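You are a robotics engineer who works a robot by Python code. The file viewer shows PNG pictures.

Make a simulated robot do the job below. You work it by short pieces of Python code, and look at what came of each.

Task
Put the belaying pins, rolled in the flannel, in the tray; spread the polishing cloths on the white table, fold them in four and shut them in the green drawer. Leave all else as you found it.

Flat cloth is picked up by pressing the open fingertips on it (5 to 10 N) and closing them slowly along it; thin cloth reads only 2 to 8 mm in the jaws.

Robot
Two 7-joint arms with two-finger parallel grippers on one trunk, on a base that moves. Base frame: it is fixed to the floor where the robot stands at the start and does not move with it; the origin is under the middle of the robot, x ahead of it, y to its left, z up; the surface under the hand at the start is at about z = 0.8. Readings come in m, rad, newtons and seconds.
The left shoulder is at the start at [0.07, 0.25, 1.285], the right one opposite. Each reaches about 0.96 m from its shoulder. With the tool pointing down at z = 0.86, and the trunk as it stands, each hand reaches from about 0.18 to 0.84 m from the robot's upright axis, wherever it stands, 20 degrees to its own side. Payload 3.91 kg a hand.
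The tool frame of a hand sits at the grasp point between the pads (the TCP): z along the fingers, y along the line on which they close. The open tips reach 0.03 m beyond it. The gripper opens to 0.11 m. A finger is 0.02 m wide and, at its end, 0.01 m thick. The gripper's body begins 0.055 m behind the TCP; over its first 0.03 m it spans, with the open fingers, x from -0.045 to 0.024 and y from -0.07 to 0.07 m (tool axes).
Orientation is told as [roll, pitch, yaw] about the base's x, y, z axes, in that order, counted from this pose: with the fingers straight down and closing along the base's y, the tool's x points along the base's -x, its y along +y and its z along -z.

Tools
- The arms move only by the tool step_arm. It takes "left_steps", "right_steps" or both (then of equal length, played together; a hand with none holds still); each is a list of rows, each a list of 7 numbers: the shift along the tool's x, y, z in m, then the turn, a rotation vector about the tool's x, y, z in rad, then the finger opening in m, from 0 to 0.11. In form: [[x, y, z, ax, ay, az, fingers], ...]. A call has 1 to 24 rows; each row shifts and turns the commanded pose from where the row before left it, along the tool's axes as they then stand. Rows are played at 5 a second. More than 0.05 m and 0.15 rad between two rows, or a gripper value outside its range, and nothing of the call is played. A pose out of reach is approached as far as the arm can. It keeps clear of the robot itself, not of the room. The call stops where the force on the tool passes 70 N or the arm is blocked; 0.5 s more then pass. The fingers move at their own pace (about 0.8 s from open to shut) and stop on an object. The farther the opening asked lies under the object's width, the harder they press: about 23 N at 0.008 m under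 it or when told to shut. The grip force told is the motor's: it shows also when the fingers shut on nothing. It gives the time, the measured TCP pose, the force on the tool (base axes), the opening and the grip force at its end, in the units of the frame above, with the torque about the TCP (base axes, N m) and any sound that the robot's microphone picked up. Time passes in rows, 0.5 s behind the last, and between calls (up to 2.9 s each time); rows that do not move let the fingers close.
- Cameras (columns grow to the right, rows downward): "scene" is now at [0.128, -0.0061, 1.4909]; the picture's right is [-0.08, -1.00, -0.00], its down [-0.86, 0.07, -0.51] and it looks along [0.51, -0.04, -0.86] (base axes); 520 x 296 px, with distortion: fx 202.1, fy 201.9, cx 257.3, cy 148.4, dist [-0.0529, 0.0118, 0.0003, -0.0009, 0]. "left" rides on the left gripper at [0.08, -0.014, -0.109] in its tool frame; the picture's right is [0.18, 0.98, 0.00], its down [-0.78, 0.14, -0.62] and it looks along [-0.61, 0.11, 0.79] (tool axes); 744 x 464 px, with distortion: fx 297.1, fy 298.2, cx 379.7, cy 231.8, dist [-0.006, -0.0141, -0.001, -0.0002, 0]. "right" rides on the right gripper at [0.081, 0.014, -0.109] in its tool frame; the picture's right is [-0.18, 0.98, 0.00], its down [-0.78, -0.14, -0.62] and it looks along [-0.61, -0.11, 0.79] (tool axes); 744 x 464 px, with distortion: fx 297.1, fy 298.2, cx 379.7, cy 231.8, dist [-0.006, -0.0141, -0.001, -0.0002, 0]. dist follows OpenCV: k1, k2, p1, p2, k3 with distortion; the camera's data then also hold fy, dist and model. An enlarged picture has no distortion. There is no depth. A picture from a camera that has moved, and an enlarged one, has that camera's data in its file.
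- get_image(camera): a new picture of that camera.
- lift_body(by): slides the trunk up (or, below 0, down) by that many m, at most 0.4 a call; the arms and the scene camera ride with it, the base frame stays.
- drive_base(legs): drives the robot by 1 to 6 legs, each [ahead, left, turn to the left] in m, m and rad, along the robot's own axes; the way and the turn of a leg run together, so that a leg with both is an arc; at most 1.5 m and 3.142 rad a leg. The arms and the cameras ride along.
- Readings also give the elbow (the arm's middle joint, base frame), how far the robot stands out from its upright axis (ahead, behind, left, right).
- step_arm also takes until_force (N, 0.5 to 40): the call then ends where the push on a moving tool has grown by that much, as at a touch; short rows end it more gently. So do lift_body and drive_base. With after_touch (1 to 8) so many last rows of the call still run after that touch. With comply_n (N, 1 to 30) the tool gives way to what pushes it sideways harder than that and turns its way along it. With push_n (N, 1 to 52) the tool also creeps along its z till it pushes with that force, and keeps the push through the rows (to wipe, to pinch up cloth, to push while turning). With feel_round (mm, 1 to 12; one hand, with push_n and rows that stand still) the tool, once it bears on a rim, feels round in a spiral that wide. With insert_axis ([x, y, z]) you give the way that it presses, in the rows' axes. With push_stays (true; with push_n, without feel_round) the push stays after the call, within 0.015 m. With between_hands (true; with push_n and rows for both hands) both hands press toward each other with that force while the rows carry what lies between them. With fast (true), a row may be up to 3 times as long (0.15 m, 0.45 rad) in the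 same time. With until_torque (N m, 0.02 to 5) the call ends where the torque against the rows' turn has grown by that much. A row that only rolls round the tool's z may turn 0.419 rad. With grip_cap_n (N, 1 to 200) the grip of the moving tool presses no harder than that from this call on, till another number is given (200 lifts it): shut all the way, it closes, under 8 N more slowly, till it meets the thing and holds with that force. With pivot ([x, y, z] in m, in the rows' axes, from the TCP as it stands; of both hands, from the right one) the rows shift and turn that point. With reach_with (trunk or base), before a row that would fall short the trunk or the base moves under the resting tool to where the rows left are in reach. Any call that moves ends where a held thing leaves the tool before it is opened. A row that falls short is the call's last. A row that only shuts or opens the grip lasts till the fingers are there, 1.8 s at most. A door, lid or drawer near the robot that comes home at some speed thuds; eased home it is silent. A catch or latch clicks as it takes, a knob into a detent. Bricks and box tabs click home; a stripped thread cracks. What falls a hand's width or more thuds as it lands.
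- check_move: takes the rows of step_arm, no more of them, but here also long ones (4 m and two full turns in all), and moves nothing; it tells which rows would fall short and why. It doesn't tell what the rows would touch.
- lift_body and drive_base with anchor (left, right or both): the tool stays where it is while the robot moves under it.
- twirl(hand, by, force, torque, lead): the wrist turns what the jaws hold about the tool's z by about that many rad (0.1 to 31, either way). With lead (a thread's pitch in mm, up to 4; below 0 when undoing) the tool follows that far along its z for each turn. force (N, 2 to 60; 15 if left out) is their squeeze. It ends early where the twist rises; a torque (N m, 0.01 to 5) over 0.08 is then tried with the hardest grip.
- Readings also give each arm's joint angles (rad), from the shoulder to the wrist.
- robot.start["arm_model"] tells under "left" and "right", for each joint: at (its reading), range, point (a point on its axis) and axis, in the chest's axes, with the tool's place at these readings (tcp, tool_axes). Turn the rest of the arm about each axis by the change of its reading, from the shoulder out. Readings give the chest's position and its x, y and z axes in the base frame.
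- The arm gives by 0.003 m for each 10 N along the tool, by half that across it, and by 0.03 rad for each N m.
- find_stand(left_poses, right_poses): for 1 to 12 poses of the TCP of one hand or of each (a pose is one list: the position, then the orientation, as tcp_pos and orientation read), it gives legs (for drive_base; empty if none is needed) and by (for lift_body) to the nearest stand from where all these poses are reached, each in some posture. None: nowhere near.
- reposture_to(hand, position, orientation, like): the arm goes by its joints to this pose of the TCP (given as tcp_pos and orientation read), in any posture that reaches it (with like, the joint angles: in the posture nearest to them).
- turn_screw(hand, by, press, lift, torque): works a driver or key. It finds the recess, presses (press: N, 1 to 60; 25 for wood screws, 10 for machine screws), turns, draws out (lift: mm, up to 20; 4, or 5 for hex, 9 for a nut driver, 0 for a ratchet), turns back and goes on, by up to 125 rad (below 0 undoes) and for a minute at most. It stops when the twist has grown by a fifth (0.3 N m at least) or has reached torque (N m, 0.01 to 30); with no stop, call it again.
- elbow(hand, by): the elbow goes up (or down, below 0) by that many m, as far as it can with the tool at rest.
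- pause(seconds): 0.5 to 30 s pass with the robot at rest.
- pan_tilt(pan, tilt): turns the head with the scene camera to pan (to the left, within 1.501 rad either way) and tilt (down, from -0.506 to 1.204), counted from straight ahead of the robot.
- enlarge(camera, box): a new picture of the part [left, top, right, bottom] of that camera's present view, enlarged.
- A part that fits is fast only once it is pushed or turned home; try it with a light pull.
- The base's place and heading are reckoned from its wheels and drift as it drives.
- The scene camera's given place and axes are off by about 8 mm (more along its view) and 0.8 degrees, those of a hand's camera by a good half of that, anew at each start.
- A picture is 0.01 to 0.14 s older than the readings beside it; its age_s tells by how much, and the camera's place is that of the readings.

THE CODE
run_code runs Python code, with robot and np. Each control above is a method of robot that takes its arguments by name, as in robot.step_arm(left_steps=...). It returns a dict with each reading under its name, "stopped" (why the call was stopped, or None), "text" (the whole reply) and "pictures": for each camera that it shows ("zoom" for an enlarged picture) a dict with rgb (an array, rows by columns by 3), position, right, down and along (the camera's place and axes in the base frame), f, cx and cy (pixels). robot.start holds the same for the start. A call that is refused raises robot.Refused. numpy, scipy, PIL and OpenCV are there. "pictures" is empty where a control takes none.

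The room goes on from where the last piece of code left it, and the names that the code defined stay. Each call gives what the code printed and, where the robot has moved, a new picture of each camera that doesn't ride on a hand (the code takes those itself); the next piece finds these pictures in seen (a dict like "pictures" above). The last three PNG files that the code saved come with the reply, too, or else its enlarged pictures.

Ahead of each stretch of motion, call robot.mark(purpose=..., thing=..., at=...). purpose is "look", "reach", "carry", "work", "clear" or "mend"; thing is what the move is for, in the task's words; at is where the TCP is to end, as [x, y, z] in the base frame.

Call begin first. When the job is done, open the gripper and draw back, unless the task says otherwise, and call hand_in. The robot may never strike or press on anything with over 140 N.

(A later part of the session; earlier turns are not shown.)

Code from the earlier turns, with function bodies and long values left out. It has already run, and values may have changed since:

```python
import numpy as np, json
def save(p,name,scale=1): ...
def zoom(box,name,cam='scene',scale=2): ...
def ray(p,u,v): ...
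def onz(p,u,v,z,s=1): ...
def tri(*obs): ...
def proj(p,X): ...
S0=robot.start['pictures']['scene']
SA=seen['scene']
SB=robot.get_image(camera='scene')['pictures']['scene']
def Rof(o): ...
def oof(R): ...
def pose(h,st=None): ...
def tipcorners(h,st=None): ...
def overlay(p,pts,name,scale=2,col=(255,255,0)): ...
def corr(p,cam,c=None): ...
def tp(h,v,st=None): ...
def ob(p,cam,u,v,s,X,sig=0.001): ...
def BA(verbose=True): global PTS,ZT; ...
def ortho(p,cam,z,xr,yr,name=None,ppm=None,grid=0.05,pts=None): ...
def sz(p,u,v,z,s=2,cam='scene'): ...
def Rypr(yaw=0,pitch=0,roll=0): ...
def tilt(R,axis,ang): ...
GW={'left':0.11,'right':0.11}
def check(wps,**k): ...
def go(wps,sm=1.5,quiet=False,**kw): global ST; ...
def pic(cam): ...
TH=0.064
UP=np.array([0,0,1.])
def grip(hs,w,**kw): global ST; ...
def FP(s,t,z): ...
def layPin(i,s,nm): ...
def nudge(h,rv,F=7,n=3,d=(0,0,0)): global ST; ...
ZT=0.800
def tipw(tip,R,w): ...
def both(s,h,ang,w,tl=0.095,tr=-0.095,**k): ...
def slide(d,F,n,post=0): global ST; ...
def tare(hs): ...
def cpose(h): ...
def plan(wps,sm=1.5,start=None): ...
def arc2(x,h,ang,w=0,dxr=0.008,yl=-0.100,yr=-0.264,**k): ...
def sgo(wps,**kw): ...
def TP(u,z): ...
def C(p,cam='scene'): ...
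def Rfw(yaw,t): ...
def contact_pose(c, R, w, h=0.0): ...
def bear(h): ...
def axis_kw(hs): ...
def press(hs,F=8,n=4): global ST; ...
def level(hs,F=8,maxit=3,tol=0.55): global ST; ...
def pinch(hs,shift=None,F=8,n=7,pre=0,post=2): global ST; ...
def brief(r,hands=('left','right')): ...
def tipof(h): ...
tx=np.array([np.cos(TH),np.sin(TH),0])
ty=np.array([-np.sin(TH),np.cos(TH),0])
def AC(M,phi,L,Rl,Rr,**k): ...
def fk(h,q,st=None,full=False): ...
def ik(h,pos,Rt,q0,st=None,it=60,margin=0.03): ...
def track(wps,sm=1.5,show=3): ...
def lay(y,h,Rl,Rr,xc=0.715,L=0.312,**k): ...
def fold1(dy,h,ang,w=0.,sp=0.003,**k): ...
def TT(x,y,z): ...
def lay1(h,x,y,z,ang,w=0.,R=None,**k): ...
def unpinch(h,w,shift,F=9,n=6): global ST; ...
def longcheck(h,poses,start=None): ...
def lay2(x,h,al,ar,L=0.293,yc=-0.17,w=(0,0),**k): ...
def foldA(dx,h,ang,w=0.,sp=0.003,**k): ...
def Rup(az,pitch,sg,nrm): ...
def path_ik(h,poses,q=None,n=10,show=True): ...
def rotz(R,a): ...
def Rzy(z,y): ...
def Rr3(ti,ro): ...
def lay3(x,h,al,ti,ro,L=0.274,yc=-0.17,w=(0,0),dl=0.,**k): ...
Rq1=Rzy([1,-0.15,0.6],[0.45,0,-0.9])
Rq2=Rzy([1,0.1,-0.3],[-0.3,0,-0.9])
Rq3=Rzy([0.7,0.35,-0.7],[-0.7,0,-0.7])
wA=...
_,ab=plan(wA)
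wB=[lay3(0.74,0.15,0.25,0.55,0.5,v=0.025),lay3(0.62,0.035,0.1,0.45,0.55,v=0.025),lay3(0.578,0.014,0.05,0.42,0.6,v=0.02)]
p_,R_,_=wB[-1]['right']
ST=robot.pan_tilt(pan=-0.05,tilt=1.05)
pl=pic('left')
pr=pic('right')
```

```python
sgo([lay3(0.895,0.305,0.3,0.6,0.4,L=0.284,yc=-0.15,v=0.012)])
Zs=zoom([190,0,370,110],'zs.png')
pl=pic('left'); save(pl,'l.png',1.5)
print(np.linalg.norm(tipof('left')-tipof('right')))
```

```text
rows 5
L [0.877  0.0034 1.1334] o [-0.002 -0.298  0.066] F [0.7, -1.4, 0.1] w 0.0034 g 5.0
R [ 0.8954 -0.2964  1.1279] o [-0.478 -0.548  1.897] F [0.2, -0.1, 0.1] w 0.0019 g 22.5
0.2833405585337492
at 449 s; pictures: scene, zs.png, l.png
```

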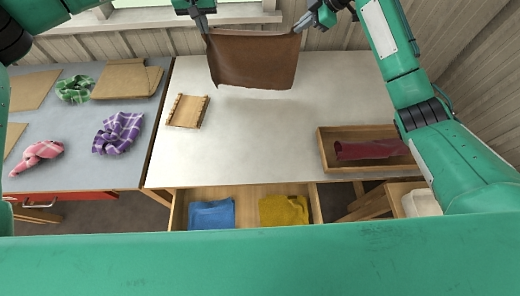

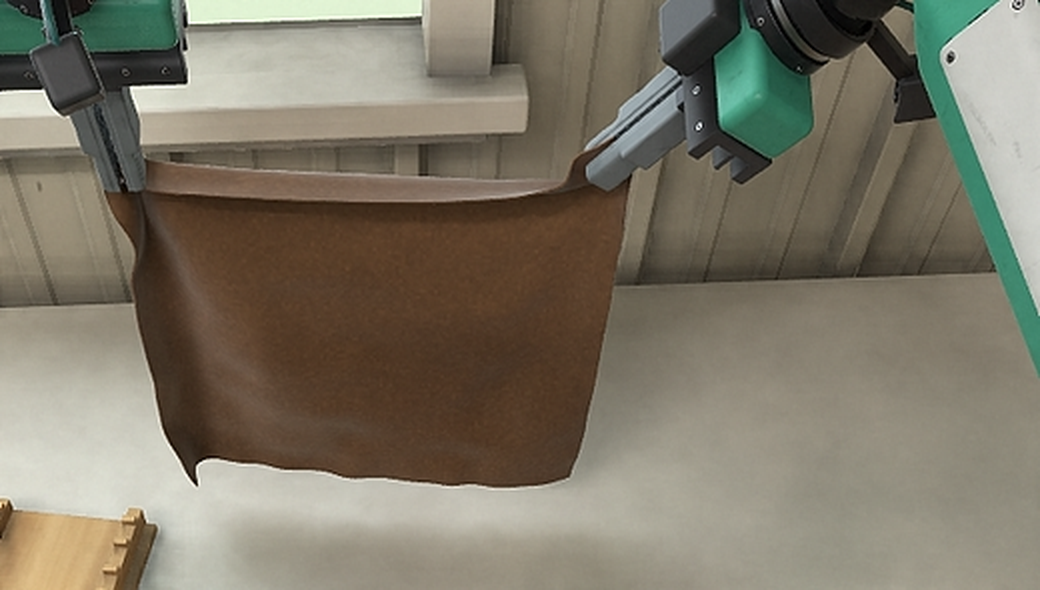

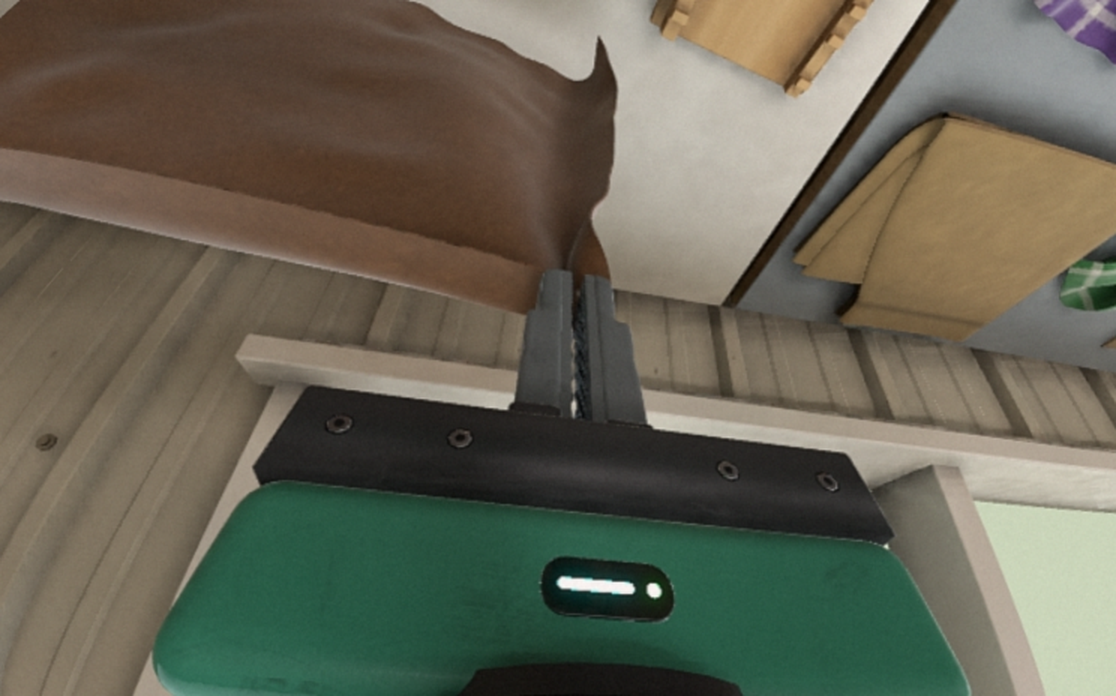

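```python
bl=tri((C(Zs),197,487,2),(C(pl,'left'),599,37,1.5)); print(bl, 1.105-bl[0][2])
print(onz(C(Zs),570,477,0.83,2),onz(C(Zs),570,477,0.85,2))
LL=0.284
wB=[lay3(0.89,0.272,0.3,0.6,0.4,L=LL,yc=-0.152,v=0.018),lay3(0.855,0.25,0.3,0.6,0.42,L=LL,yc=-0.163,v=0.018),lay3(0.745,0.135,0.25,0.55,0.5,L=LL,yc=-0.175,v=0.022),lay3(0.635,0.035,0.12,0.45,0.55,L=LL,yc=-0.175,v=0.022),lay3(0.583,0.014,0.06,0.42,0.58,L=LL,yc=-0.175,v=0.018)]
path_ik('right',[w['right'] for w in wB]); check(wB)
p=pic('scene'); Zt=zoom([370,150,520,235],'zt.png')
```

```text
(array([0.8934, 0.0114, 0.8453]), [0.0017, 0.0017]) 0.2597499533237132
[ 0.9253 -0.3027  0.83  ] [ 0.9047 -0.2989  0.85  ]
[ 0.95  0.41 -0.52  1.34  1.15 -1.45 -1.2 ] 0.0001 elbow [ 0.53 -0.55  1.09] wrist [ 0.84 -0.41  1.24]
[ 0.84  0.48 -0.5   1.5   1.15 -1.42 -1.17] 0.0 elbow [ 0.5  -0.58  1.06] wrist [ 0.8  -0.42  1.22]
[ 0.44  0.62 -0.48  1.84  1.   -1.21 -1.13] 0.0 elbow [ 0.38 -0.64  0.99] wrist [ 0.67 -0.43  1.1 ]
[ 0.08  0.68 -0.51  2.03  0.67 -1.01 -1.03] 0.0 elbow [ 0.27 -0.67  0.97] wrist [ 0.55 -0.42  1.  ]
[-0.09  0.69 -0.5   2.12  0.51 -0.94 -0.98] 0.0001 elbow [ 0.22 -0.67  0.97] wrist [ 0.49 -0.42  0.98]
rows 24
every row is in reach
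at 450 s; pictures: scene, zt.png
```

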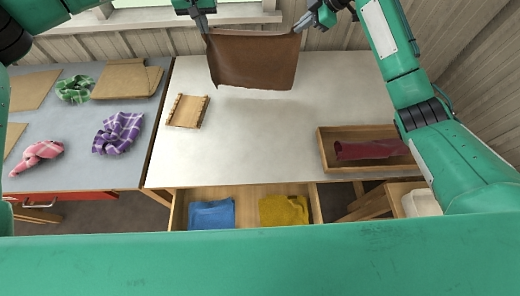

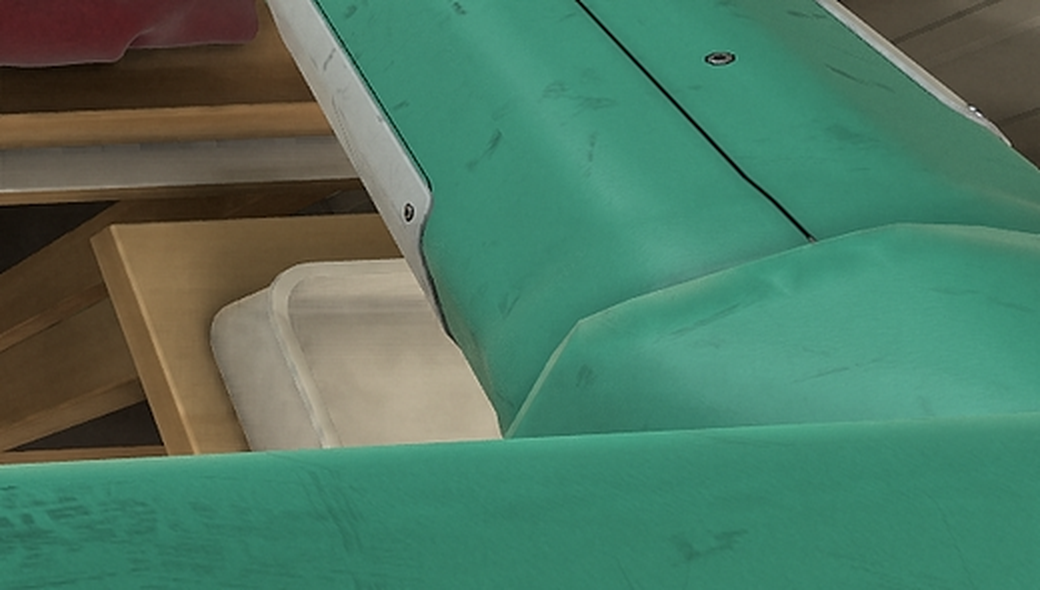

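```python
for nm in ['S0','SA','SB','SC']:
    q=globals()[nm]
    try: print(nm,np.round(q['position'],3),np.round(q['along'],2),q['rgb'].shape)
    except Exception as e: print(nm,e)
save(S0,'a.png',2); save(SB,'b.png',2); save(SA,'c.png',2)
```

```text
S0 [ 0.128 -0.006  1.491] [ 0.51 -0.04 -0.86] (296, 520, 3)
SA [ 0.088 -0.085  1.514] [ 0.26 -0.68 -0.68] (296, 520, 3)
SB [ 0.136 -0.013  1.501] [ 0.61 -0.09 -0.78] (296, 520, 3)
SC [ 0.376 -0.178  1.501] [ 0.62 -0.05 -0.78] (296, 520, 3)
at 450 s; pictures: a.png, b.png, c.png
```

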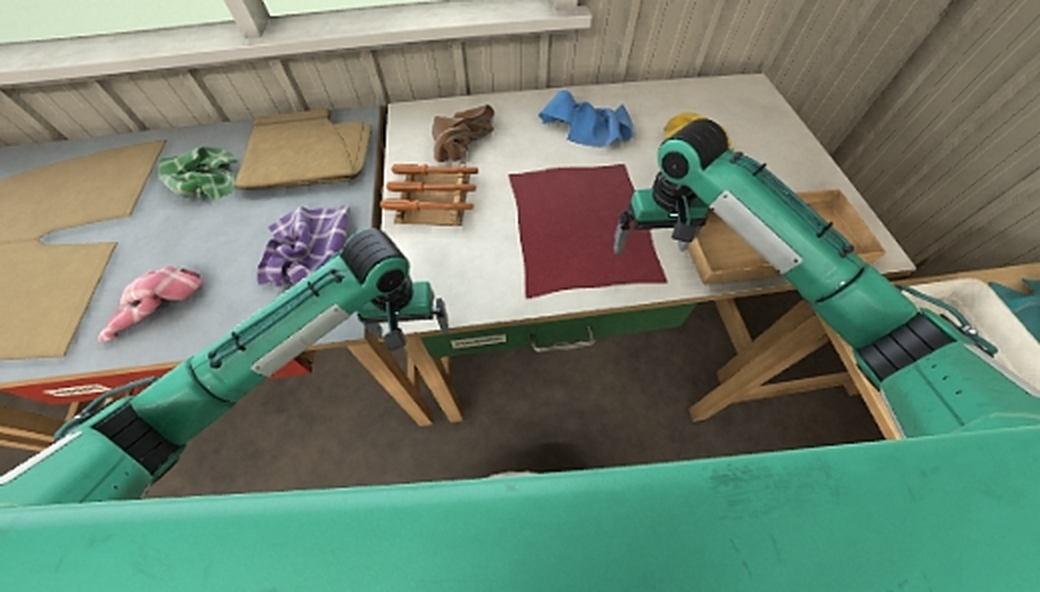

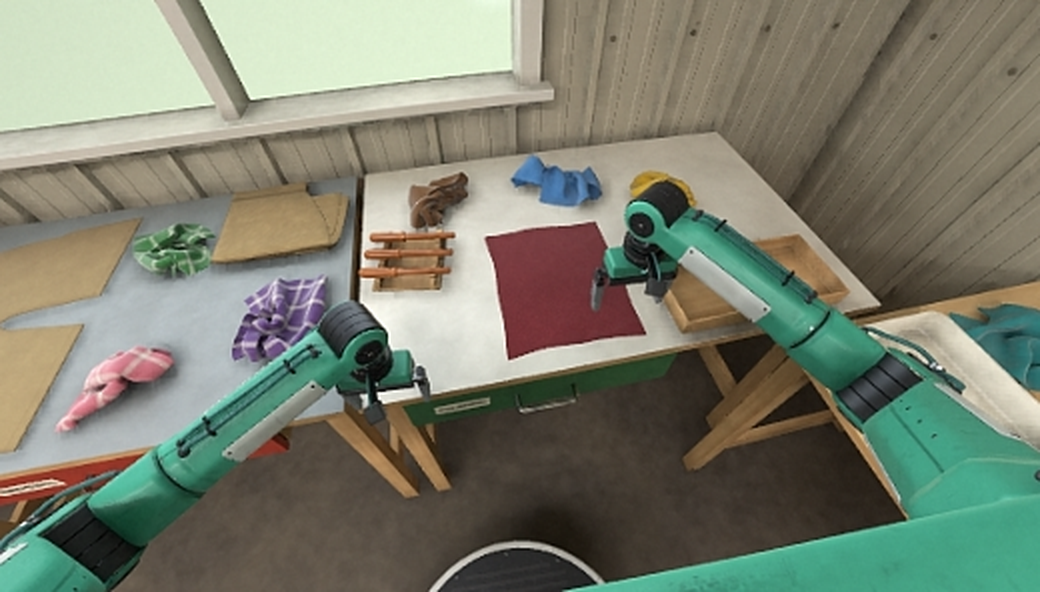

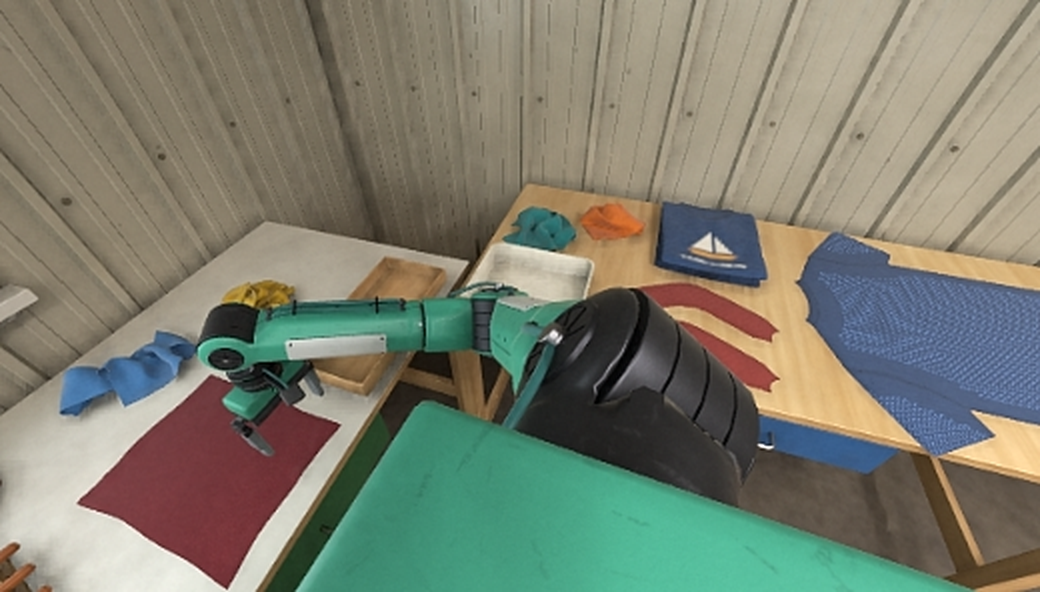

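```python
for z in (0.78,0.82,0.86,0.90):
    print(z,sz(Zt,305,263,z)[:2].round(3),sz(Zt,405,259,z)[:2].round(3),'|',sz(S0,915,286,z)[:2].round(3),sz(S0,970,280,z)[:2].round(3),'|',sz(SA,497,243,z)[:2].round(3),sz(SA,478,275,z)[:2].round(3), '| left rim',sz(Zt,300,380,z)[:2].round(3))
```

```text
0.78 [ 0.492 -0.736] [ 0.495 -0.792] | [ 0.511 -0.869] [ 0.516 -1.001] | [ 0.516 -1.01 ] [ 0.505 -0.853] | left rim [ 0.427 -0.711]
0.82 [ 0.478 -0.704] [ 0.482 -0.757] | [ 0.489 -0.82 ] [ 0.494 -0.944] | [ 0.492 -0.959] [ 0.482 -0.811] | left rim [ 0.417 -0.68 ]
0.86 [ 0.465 -0.672] [ 0.468 -0.722] | [ 0.468 -0.77 ] [ 0.473 -0.887] | [ 0.469 -0.909] [ 0.459 -0.769] | left rim [ 0.408 -0.65 ]
0.9 [ 0.451 -0.64 ] [ 0.455 -0.687] | [ 0.446 -0.721] [ 0.451 -0.83 ] | [ 0.445 -0.858] [ 0.436 -0.728] | left rim [ 0.398 -0.619]
at 450 s; pictures: none, as the robot has not moved
```

```python
robot.mark(purpose='work',thing='brown polishing cloth',at=[float(x) for x in wB[-1]['left'][0]])
ST=robot.elbow(hand='right',by=0.1); print(ST['right_elbow'],ST['right_joint angles']); brief(ST)
q=path_ik('right',[w['right'] for w in wB])
sgo(wB); print(ST['right_elbow'])
Zs=zoom([195,85,345,200],'zs.png')
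pl=pic('left'); save(pl,'l.png',1.5)
pr=pic('right'); save(pr,'r.png',1.5)
```

```text
[0.5448, -0.626, 1.2008] [1.281, 0.635, -1.108, 1.347, 1.567, -1.138, -1.096]
L [0.8773 0.003  1.1333] o [-0.002 -0.298  0.066] F [0.3, -1.4, -0.2] w 0.0034 g 5.7
R [ 0.8955 -0.2962  1.1277] o [-0.476 -0.548  1.897] F [0.4, 0.0, 0.2] w 0.0019 g 23.2
[ 1.23  0.64 -1.12  1.34  1.56 -1.1  -1.12] 0.0001 elbow [ 0.54 -0.63  1.18] wrist [ 0.84 -0.41  1.24]
[ 1.16  0.73 -1.12  1.5   1.52 -1.04 -1.07] 0.0 elbow [ 0.52 -0.66  1.17] wrist [ 0.8  -0.42  1.22]
[ 0.91  0.93 -1.21  1.84  1.19 -0.77 -0.86] 0.0 elbow [ 0.44 -0.72  1.14] wrist [ 0.67 -0.43  1.1 ]
[ 0.6   0.98 -1.23  2.03  0.59 -0.71 -0.5 ] 0.0 elbow [ 0.37 -0.74  1.09] wrist [ 0.55 -0.42  1.  ]
[ 0.44  1.   -1.21  2.12  0.34 -0.73 -0.36] 0.0001 elbow [ 0.34 -0.75  1.08] wrist [ 0.49 -0.42  0.98]
rows 24
L [ 0.5732 -0.0384  0.8433] o [ 0.002 -0.066  0.058] F [0.7, -2.0, 0.3] w 0.0034 g 4.9
R [ 0.5769 -0.3383  0.8379] o [-0.62  -0.351  1.869] F [0.3, 1.1, 0.6] w 0.0019 g 23.6
[0.3369, -0.7471, 1.0819]
at 457 s; pictures: scene, zs.png, l.png, r.png
```

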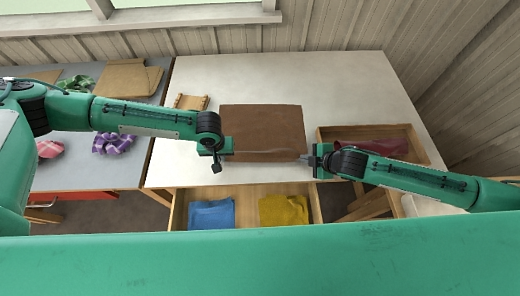

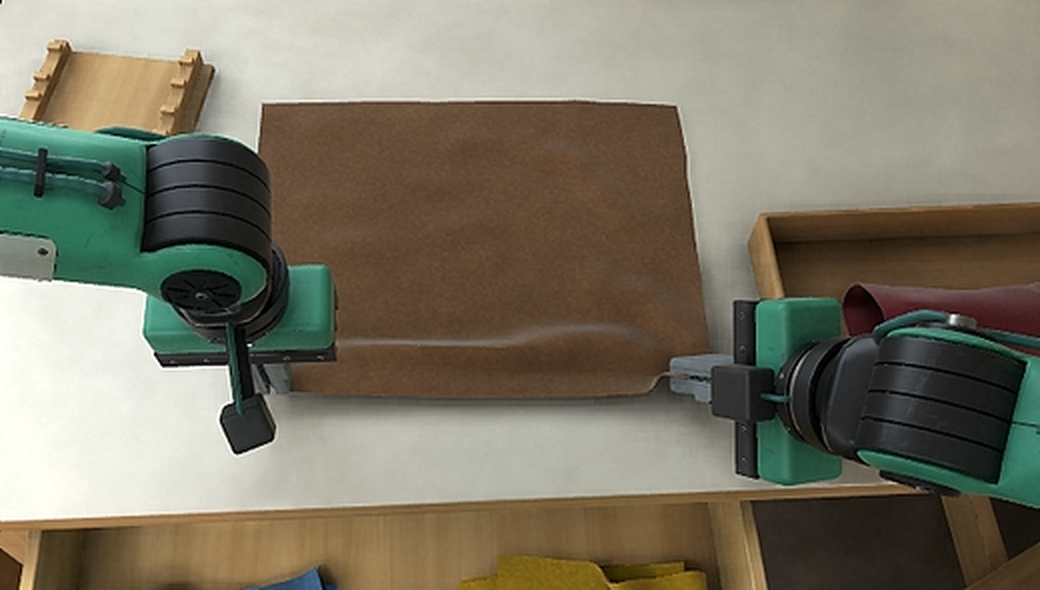

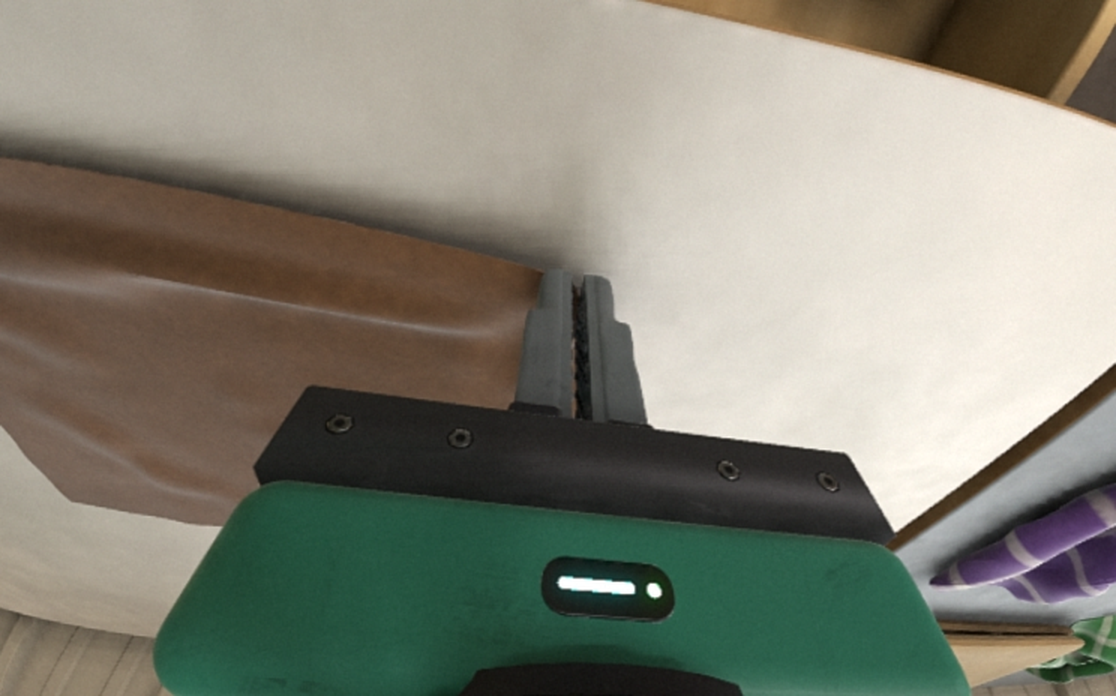

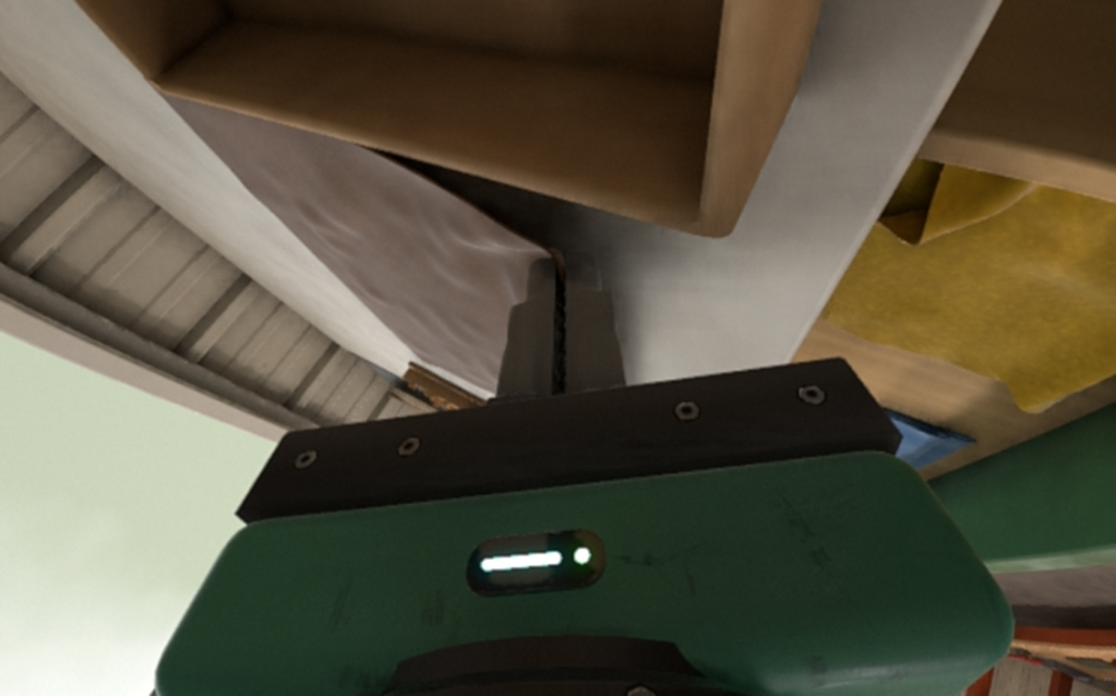

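```python
tl_,tr_=tipof('left'),tipof('right'); Rl_,Rr_=pose('left')[1],pose('right')[1]
robot.mark(purpose='clear',thing='brown polishing cloth',at=[0.62,0.02,0.94])
wps=[dict(left=tipw(tl_+ty*0.008-tx*0.002,Rl_,0.028),right=tipw(tr_-tx*0.004+UP*0.004,Rr_,0.02),n=3),
     dict(left=tipw(tl_+ty*0.010+UP*0.04,Rl_,0.035),right=tipw(tr_-tx*0.022-ty*0.012+UP*0.035,Rr_,0.025),v=0.02),
     dict(left=tipw([0.60,0.02,0.91],Rypr(-0.6),0.04),right=tipw([0.62,-0.365,0.91],Rr3(0.1,0.15),0.05))]
sgo(wps)
Zs=zoom([195,85,345,200],'zs.png')
ortho(Zs,'scene',0.802,[0.50,0.92],[-0.42,0.08],'yo.png')
pl=pic('left'); save(pl,'l.png',1.5)
```

```text
rows 12
L [0.5998 0.0205 0.9401] o [-0.005  0.004 -0.595] F [0.3, -0.3, 0.3] w 0.0403 g 0.0
R [ 0.6164 -0.3684  0.9405] o [-0.145 -0.099  1.656] F [0.1, -0.6, -0.1] w 0.0508 g 0.1
at 460 s; pictures: scene, zs.png, yo.png, l.png
```

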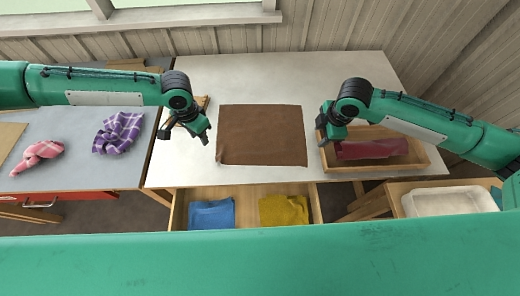

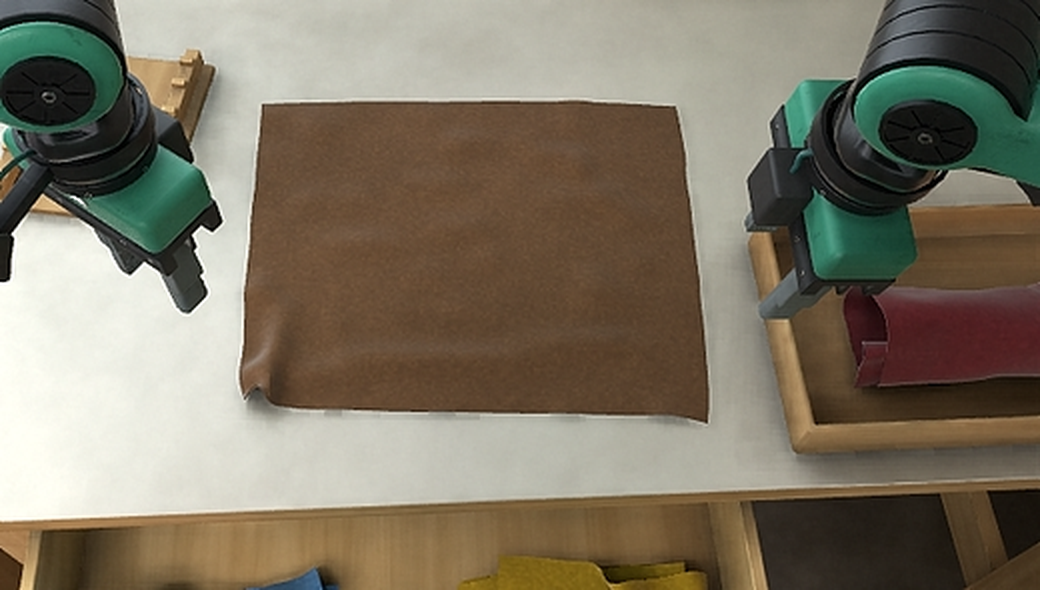

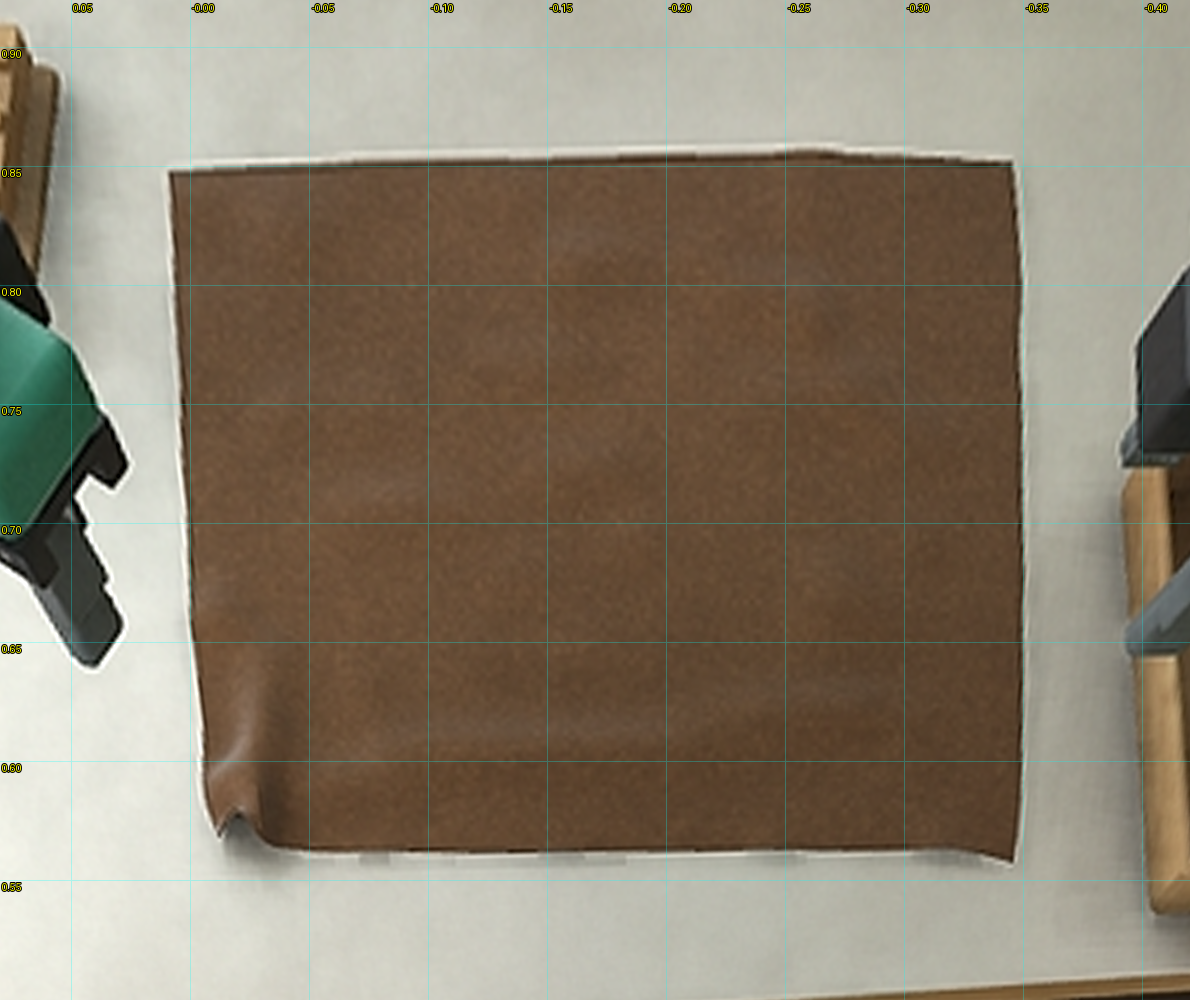

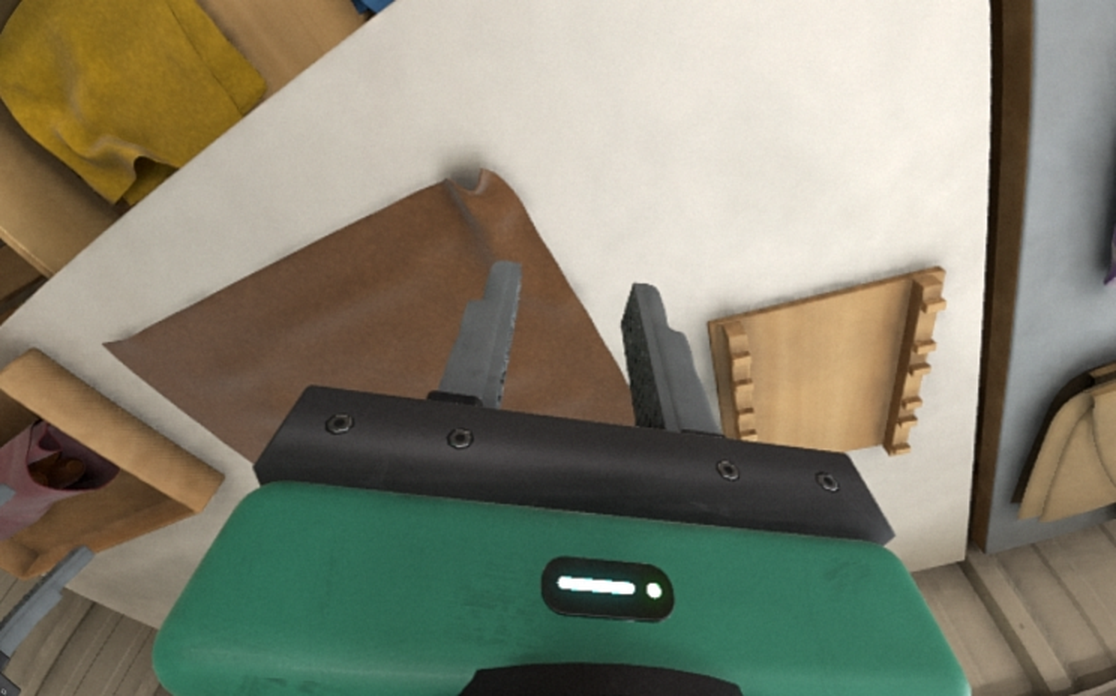

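```python
print(tri((C(Zs),257,387,2),(C(pl,'left'),473,191,1.5)),tri((C(Zs),246,400,2),(C(pl,'left'),484,170,1.5)))
pr=pic('right'); save(pr,'r.png',1.5)
ortho(pr,'right',0.802,[0.50,0.92],[-0.44,-0.1],'yo2.png')
Z2=zoom([215,145,250,172],'zs.png')
```

```text
(array([ 0.5707, -0.0246,  0.8195]), [0.0006, 0.0006]) (array([ 0.5649, -0.0161,  0.8109]), [0.0011, 0.0011])
at 460 s; pictures: r.png, yo2.png, zs.png
```

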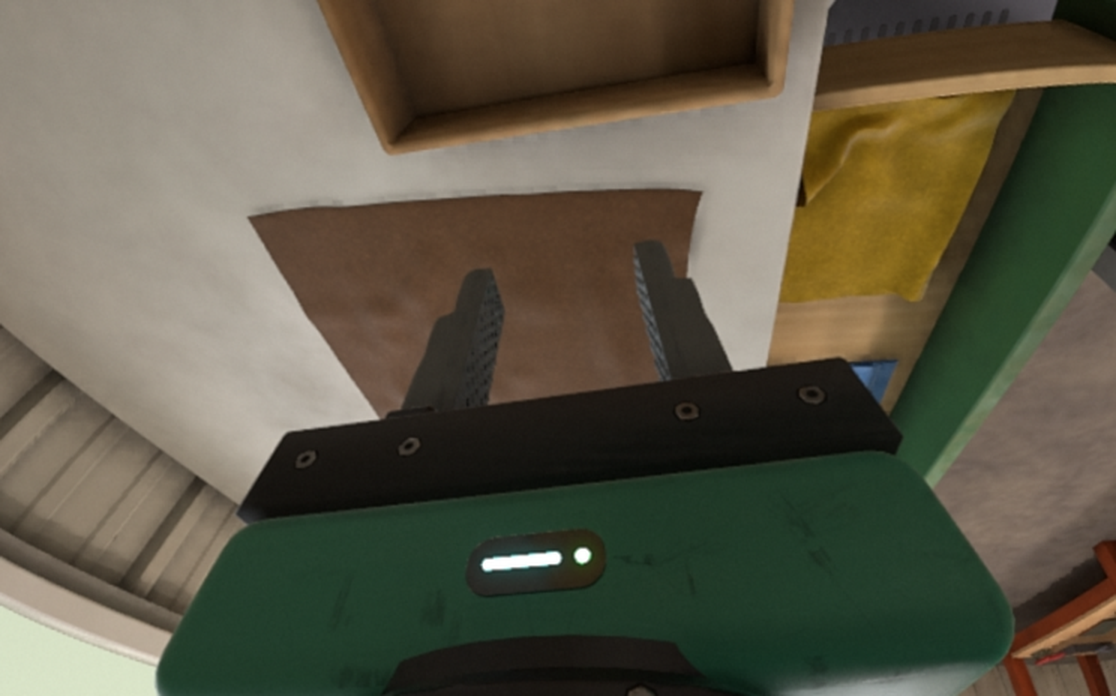

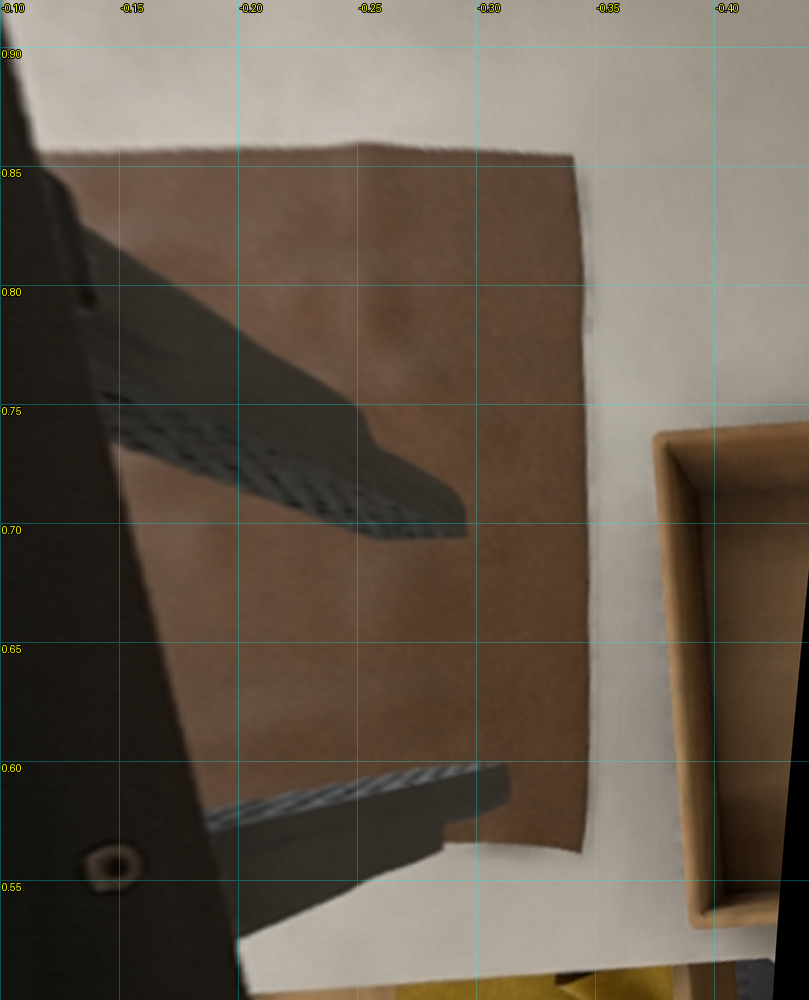

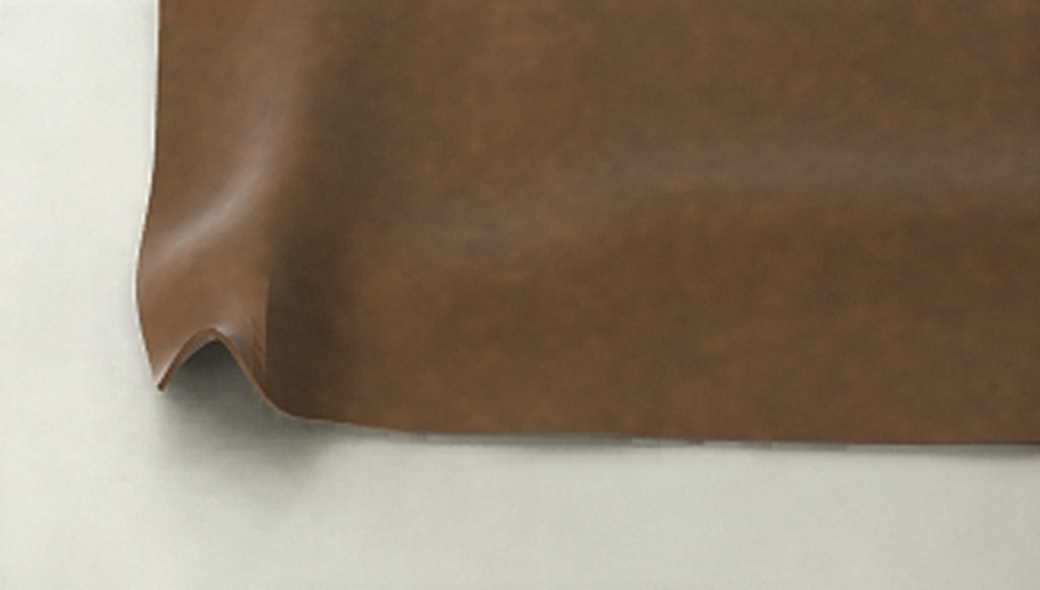

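```python
ym=0.012; Rl=Rypr(ym-np.pi/2); Rr=Rypr(ym+np.pi/2)
robot.mark(purpose='work',thing='brown polishing cloth',at=[0.568,0.002,0.831])
sgo([dict(left=tipw([0.579,-0.028,0.83],Rl,0.0),v=0.035),dict(left=tipw([0.576,-0.013,0.805],Rl,0.0),v=0.012)])
press('left',4,3)
slide({'left':[-0.007,0.014,0]},4,3)
t_=tipof('left')
sgo([dict(left=tipw(t_+[0,0.002,0.03],Rl,0.0),v=0.02),dict(left=tipw([0.66,-0.02,0.89],Rl,0.05),right=tipw([0.67,-0.335,0.89],Rr,0.05))])
Zs=zoom([195,85,345,200],'zs.png')
ortho(Zs,'scene',0.802,[0.50,0.92],[-0.42,0.08],'yo.png')
pl=pic('left'); ortho(pl,'left',0.802,[0.50,0.92],[-0.25,0.09],'yo2.png')
pr=pic('right'); ortho(pr,'right',0.802,[0.50,0.92],[-0.44,-0.1],'yo3.png')
```

```text
rows 11
L [ 0.5772 -0.0123  0.8349] o [ 0.005  0.002 -1.564] F [0.5, -0.3, 0.7] w 0.0 g 17.9
L [ 0.5771 -0.0124  0.8312] o [ 0.005  0.002 -1.564] F [0.7, -0.6, 0.4] w 0.0 g 18.1
L [0.5698 0.0006 0.8305] o [ 0.007  0.    -1.564] F [1.1, -1.6, 4.5] w 0.0 g 18.7
rows 6
L [ 0.6602 -0.019   0.9206] o [-0.005  0.002 -1.557] F [0.5, -0.1, 0.2] w 0.0496 g 0.1
R [ 0.6692 -0.3354  0.9199] o [-0.003  0.     1.578] F [0.0, -0.3, 0.1] w 0.0508 g 0.1
at 467 s; pictures: scene, yo.png, yo2.png, yo3.png
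```

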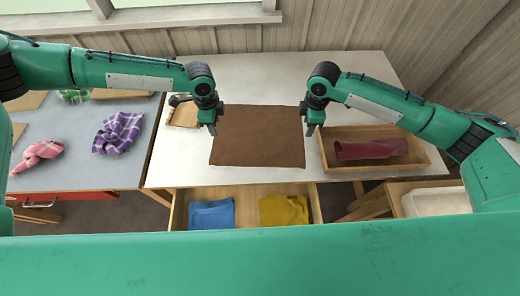

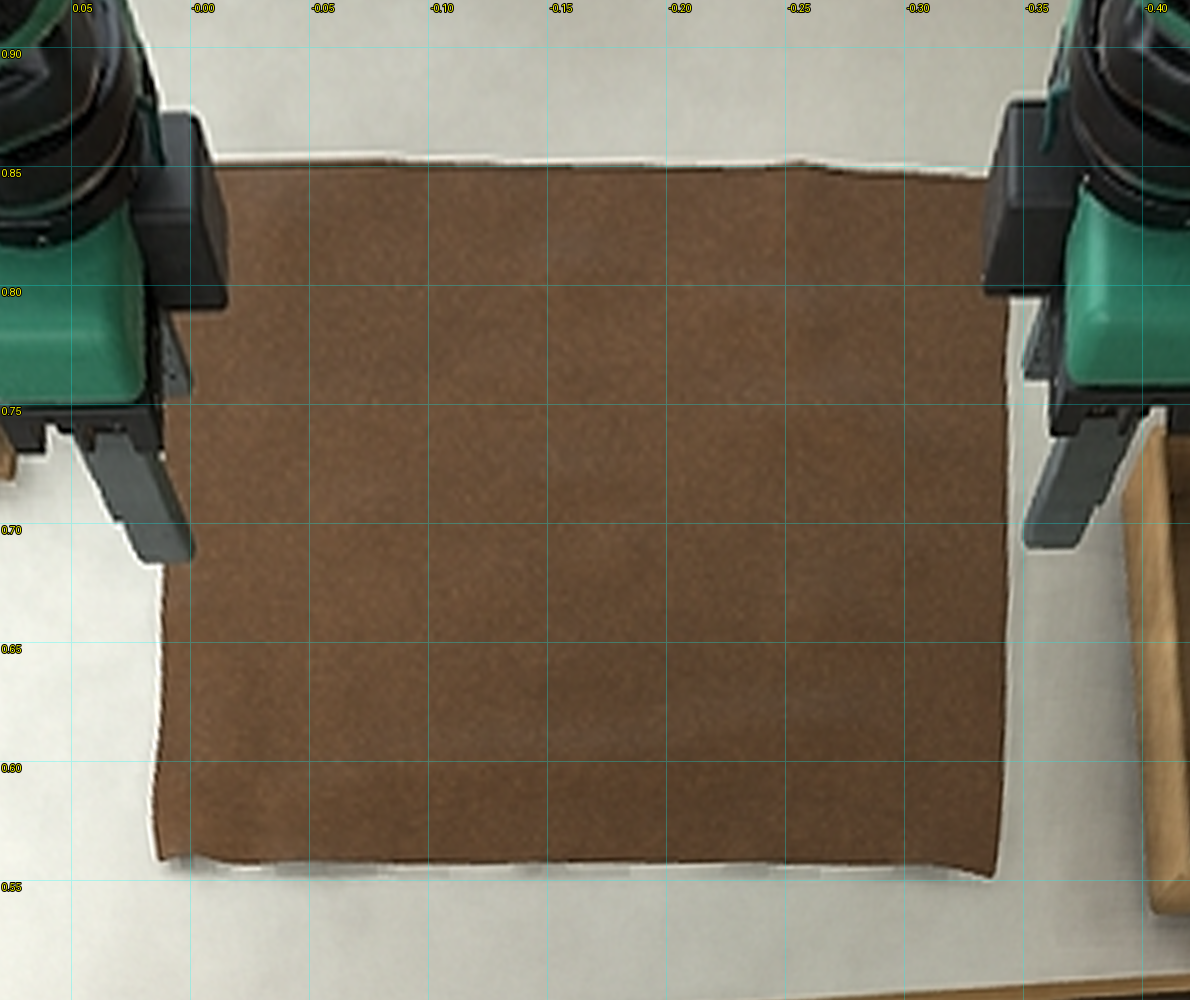

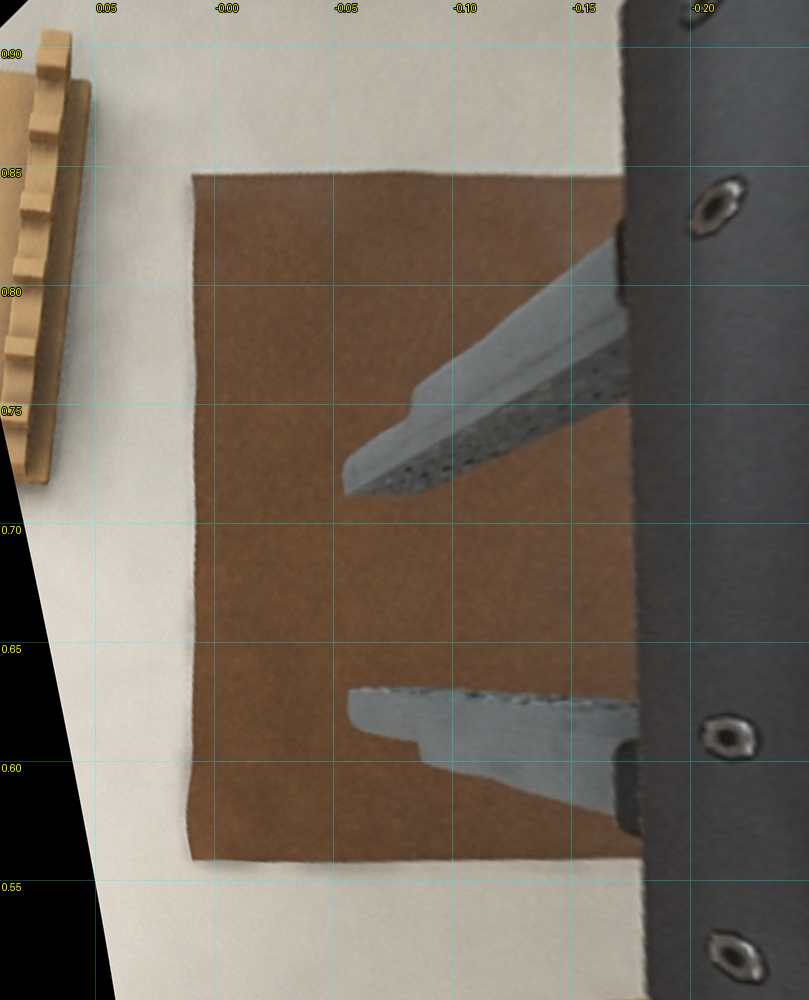

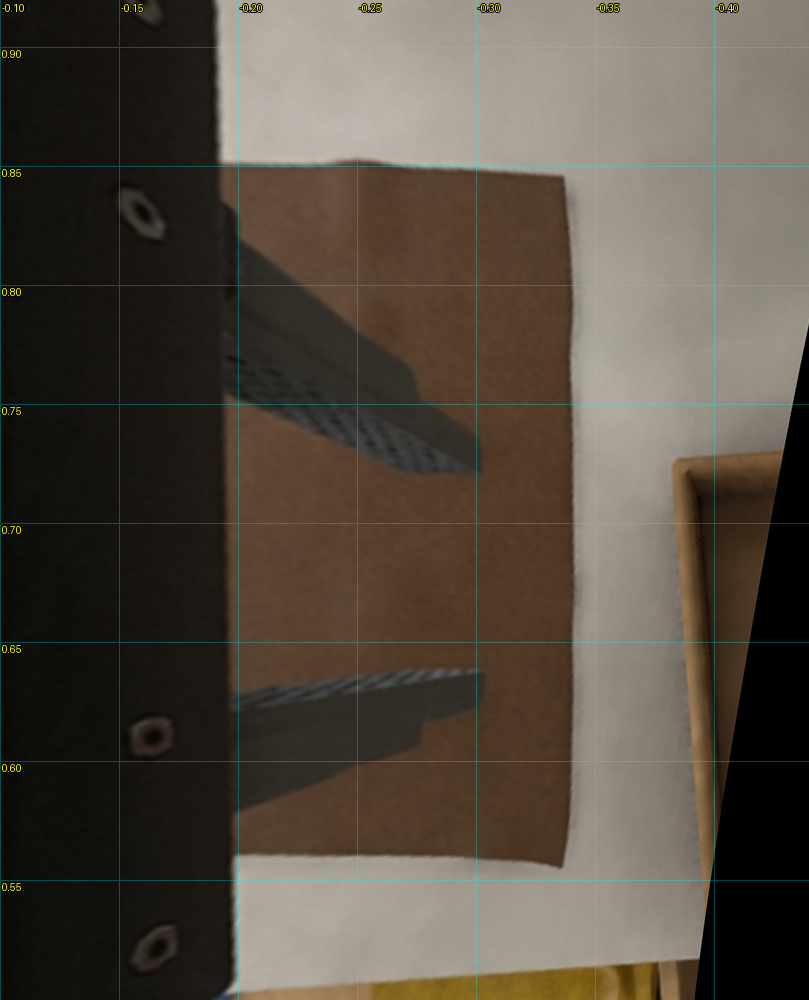

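```python
ST=robot.pause(seconds=1.0)
PL=np.array([0.7027,-0.046,0.802]); PR=np.array([0.704,-0.286,0.802])
mu=(PL-PR)/np.linalg.norm(PL-PR); mv=np.array([mu[1],-mu[0],0]); ym=0.0
Rl=Rypr(ym-np.pi/2); Rr=Rypr(ym+np.pi/2)
robot.mark(purpose='reach',thing='brown polishing cloth',at=[0.703,-0.046,0.832])
sgo([dict(left=tipw(PL+UP*0.035,Rl,0.05),right=tipw(PR+UP*0.035,Rr,0.05)),dict(left=tipw(PL+UP*0.004,Rl,0.05),right=tipw(PR+UP*0.006,Rr,0.05),v=0.02)])
hs=['left','right']; tare(hs); press(hs,8,4); ok=level(hs,8); print(ok)
if ok:
    robot.mark(purpose='work',thing='brown polishing cloth',at=[0.703,-0.046,0.832])
    pinch(hs,F=8)
Zs=zoom([195,85,345,200],'zs.png')
pl=pic('left'); save(pl,'l.png',1.5)
pr=pic('right'); save(pr,'r.png',1.5)
```

```text
rows 5
L [ 0.7026 -0.0453  0.8354] o [-0.002  0.003 -1.576] F [0.5, -0.2, 0.2] w 0.0496 g 0.0
R [ 0.7037 -0.2855  0.8376] o [0.    0.007 1.569] F [0.0, -0.3, 0.2] w 0.0508 g 0.0
L [ 0.7025 -0.0459  0.8297] o [-0.002  0.002 -1.574] F [0.0, -0.6, 9.0] w 0.0496 g 0.0
R [ 0.7033 -0.286   0.8331] o [-0.002  0.003  1.569] F [-0.4, -1.1, 9.0] w 0.05 g 0.6
left bear -0.33 [-0.5 -0.4  8.8]
right bear 0.11 [-0.4 -0.8  8.8]
True
L [ 0.7027 -0.0456  0.8297] o [ 0.003 -0.002 -1.573] F [0.2, -1.9, 6.1] w 0.005 g 3.6
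R [ 0.7036 -0.2853  0.833 ] o [-0.003 -0.003  1.569] F [-1.0, 0.6, 8.7] w 0.0048 g 5.4
at 479 s; pictures: scene, zs.png, l.png, r.png
```

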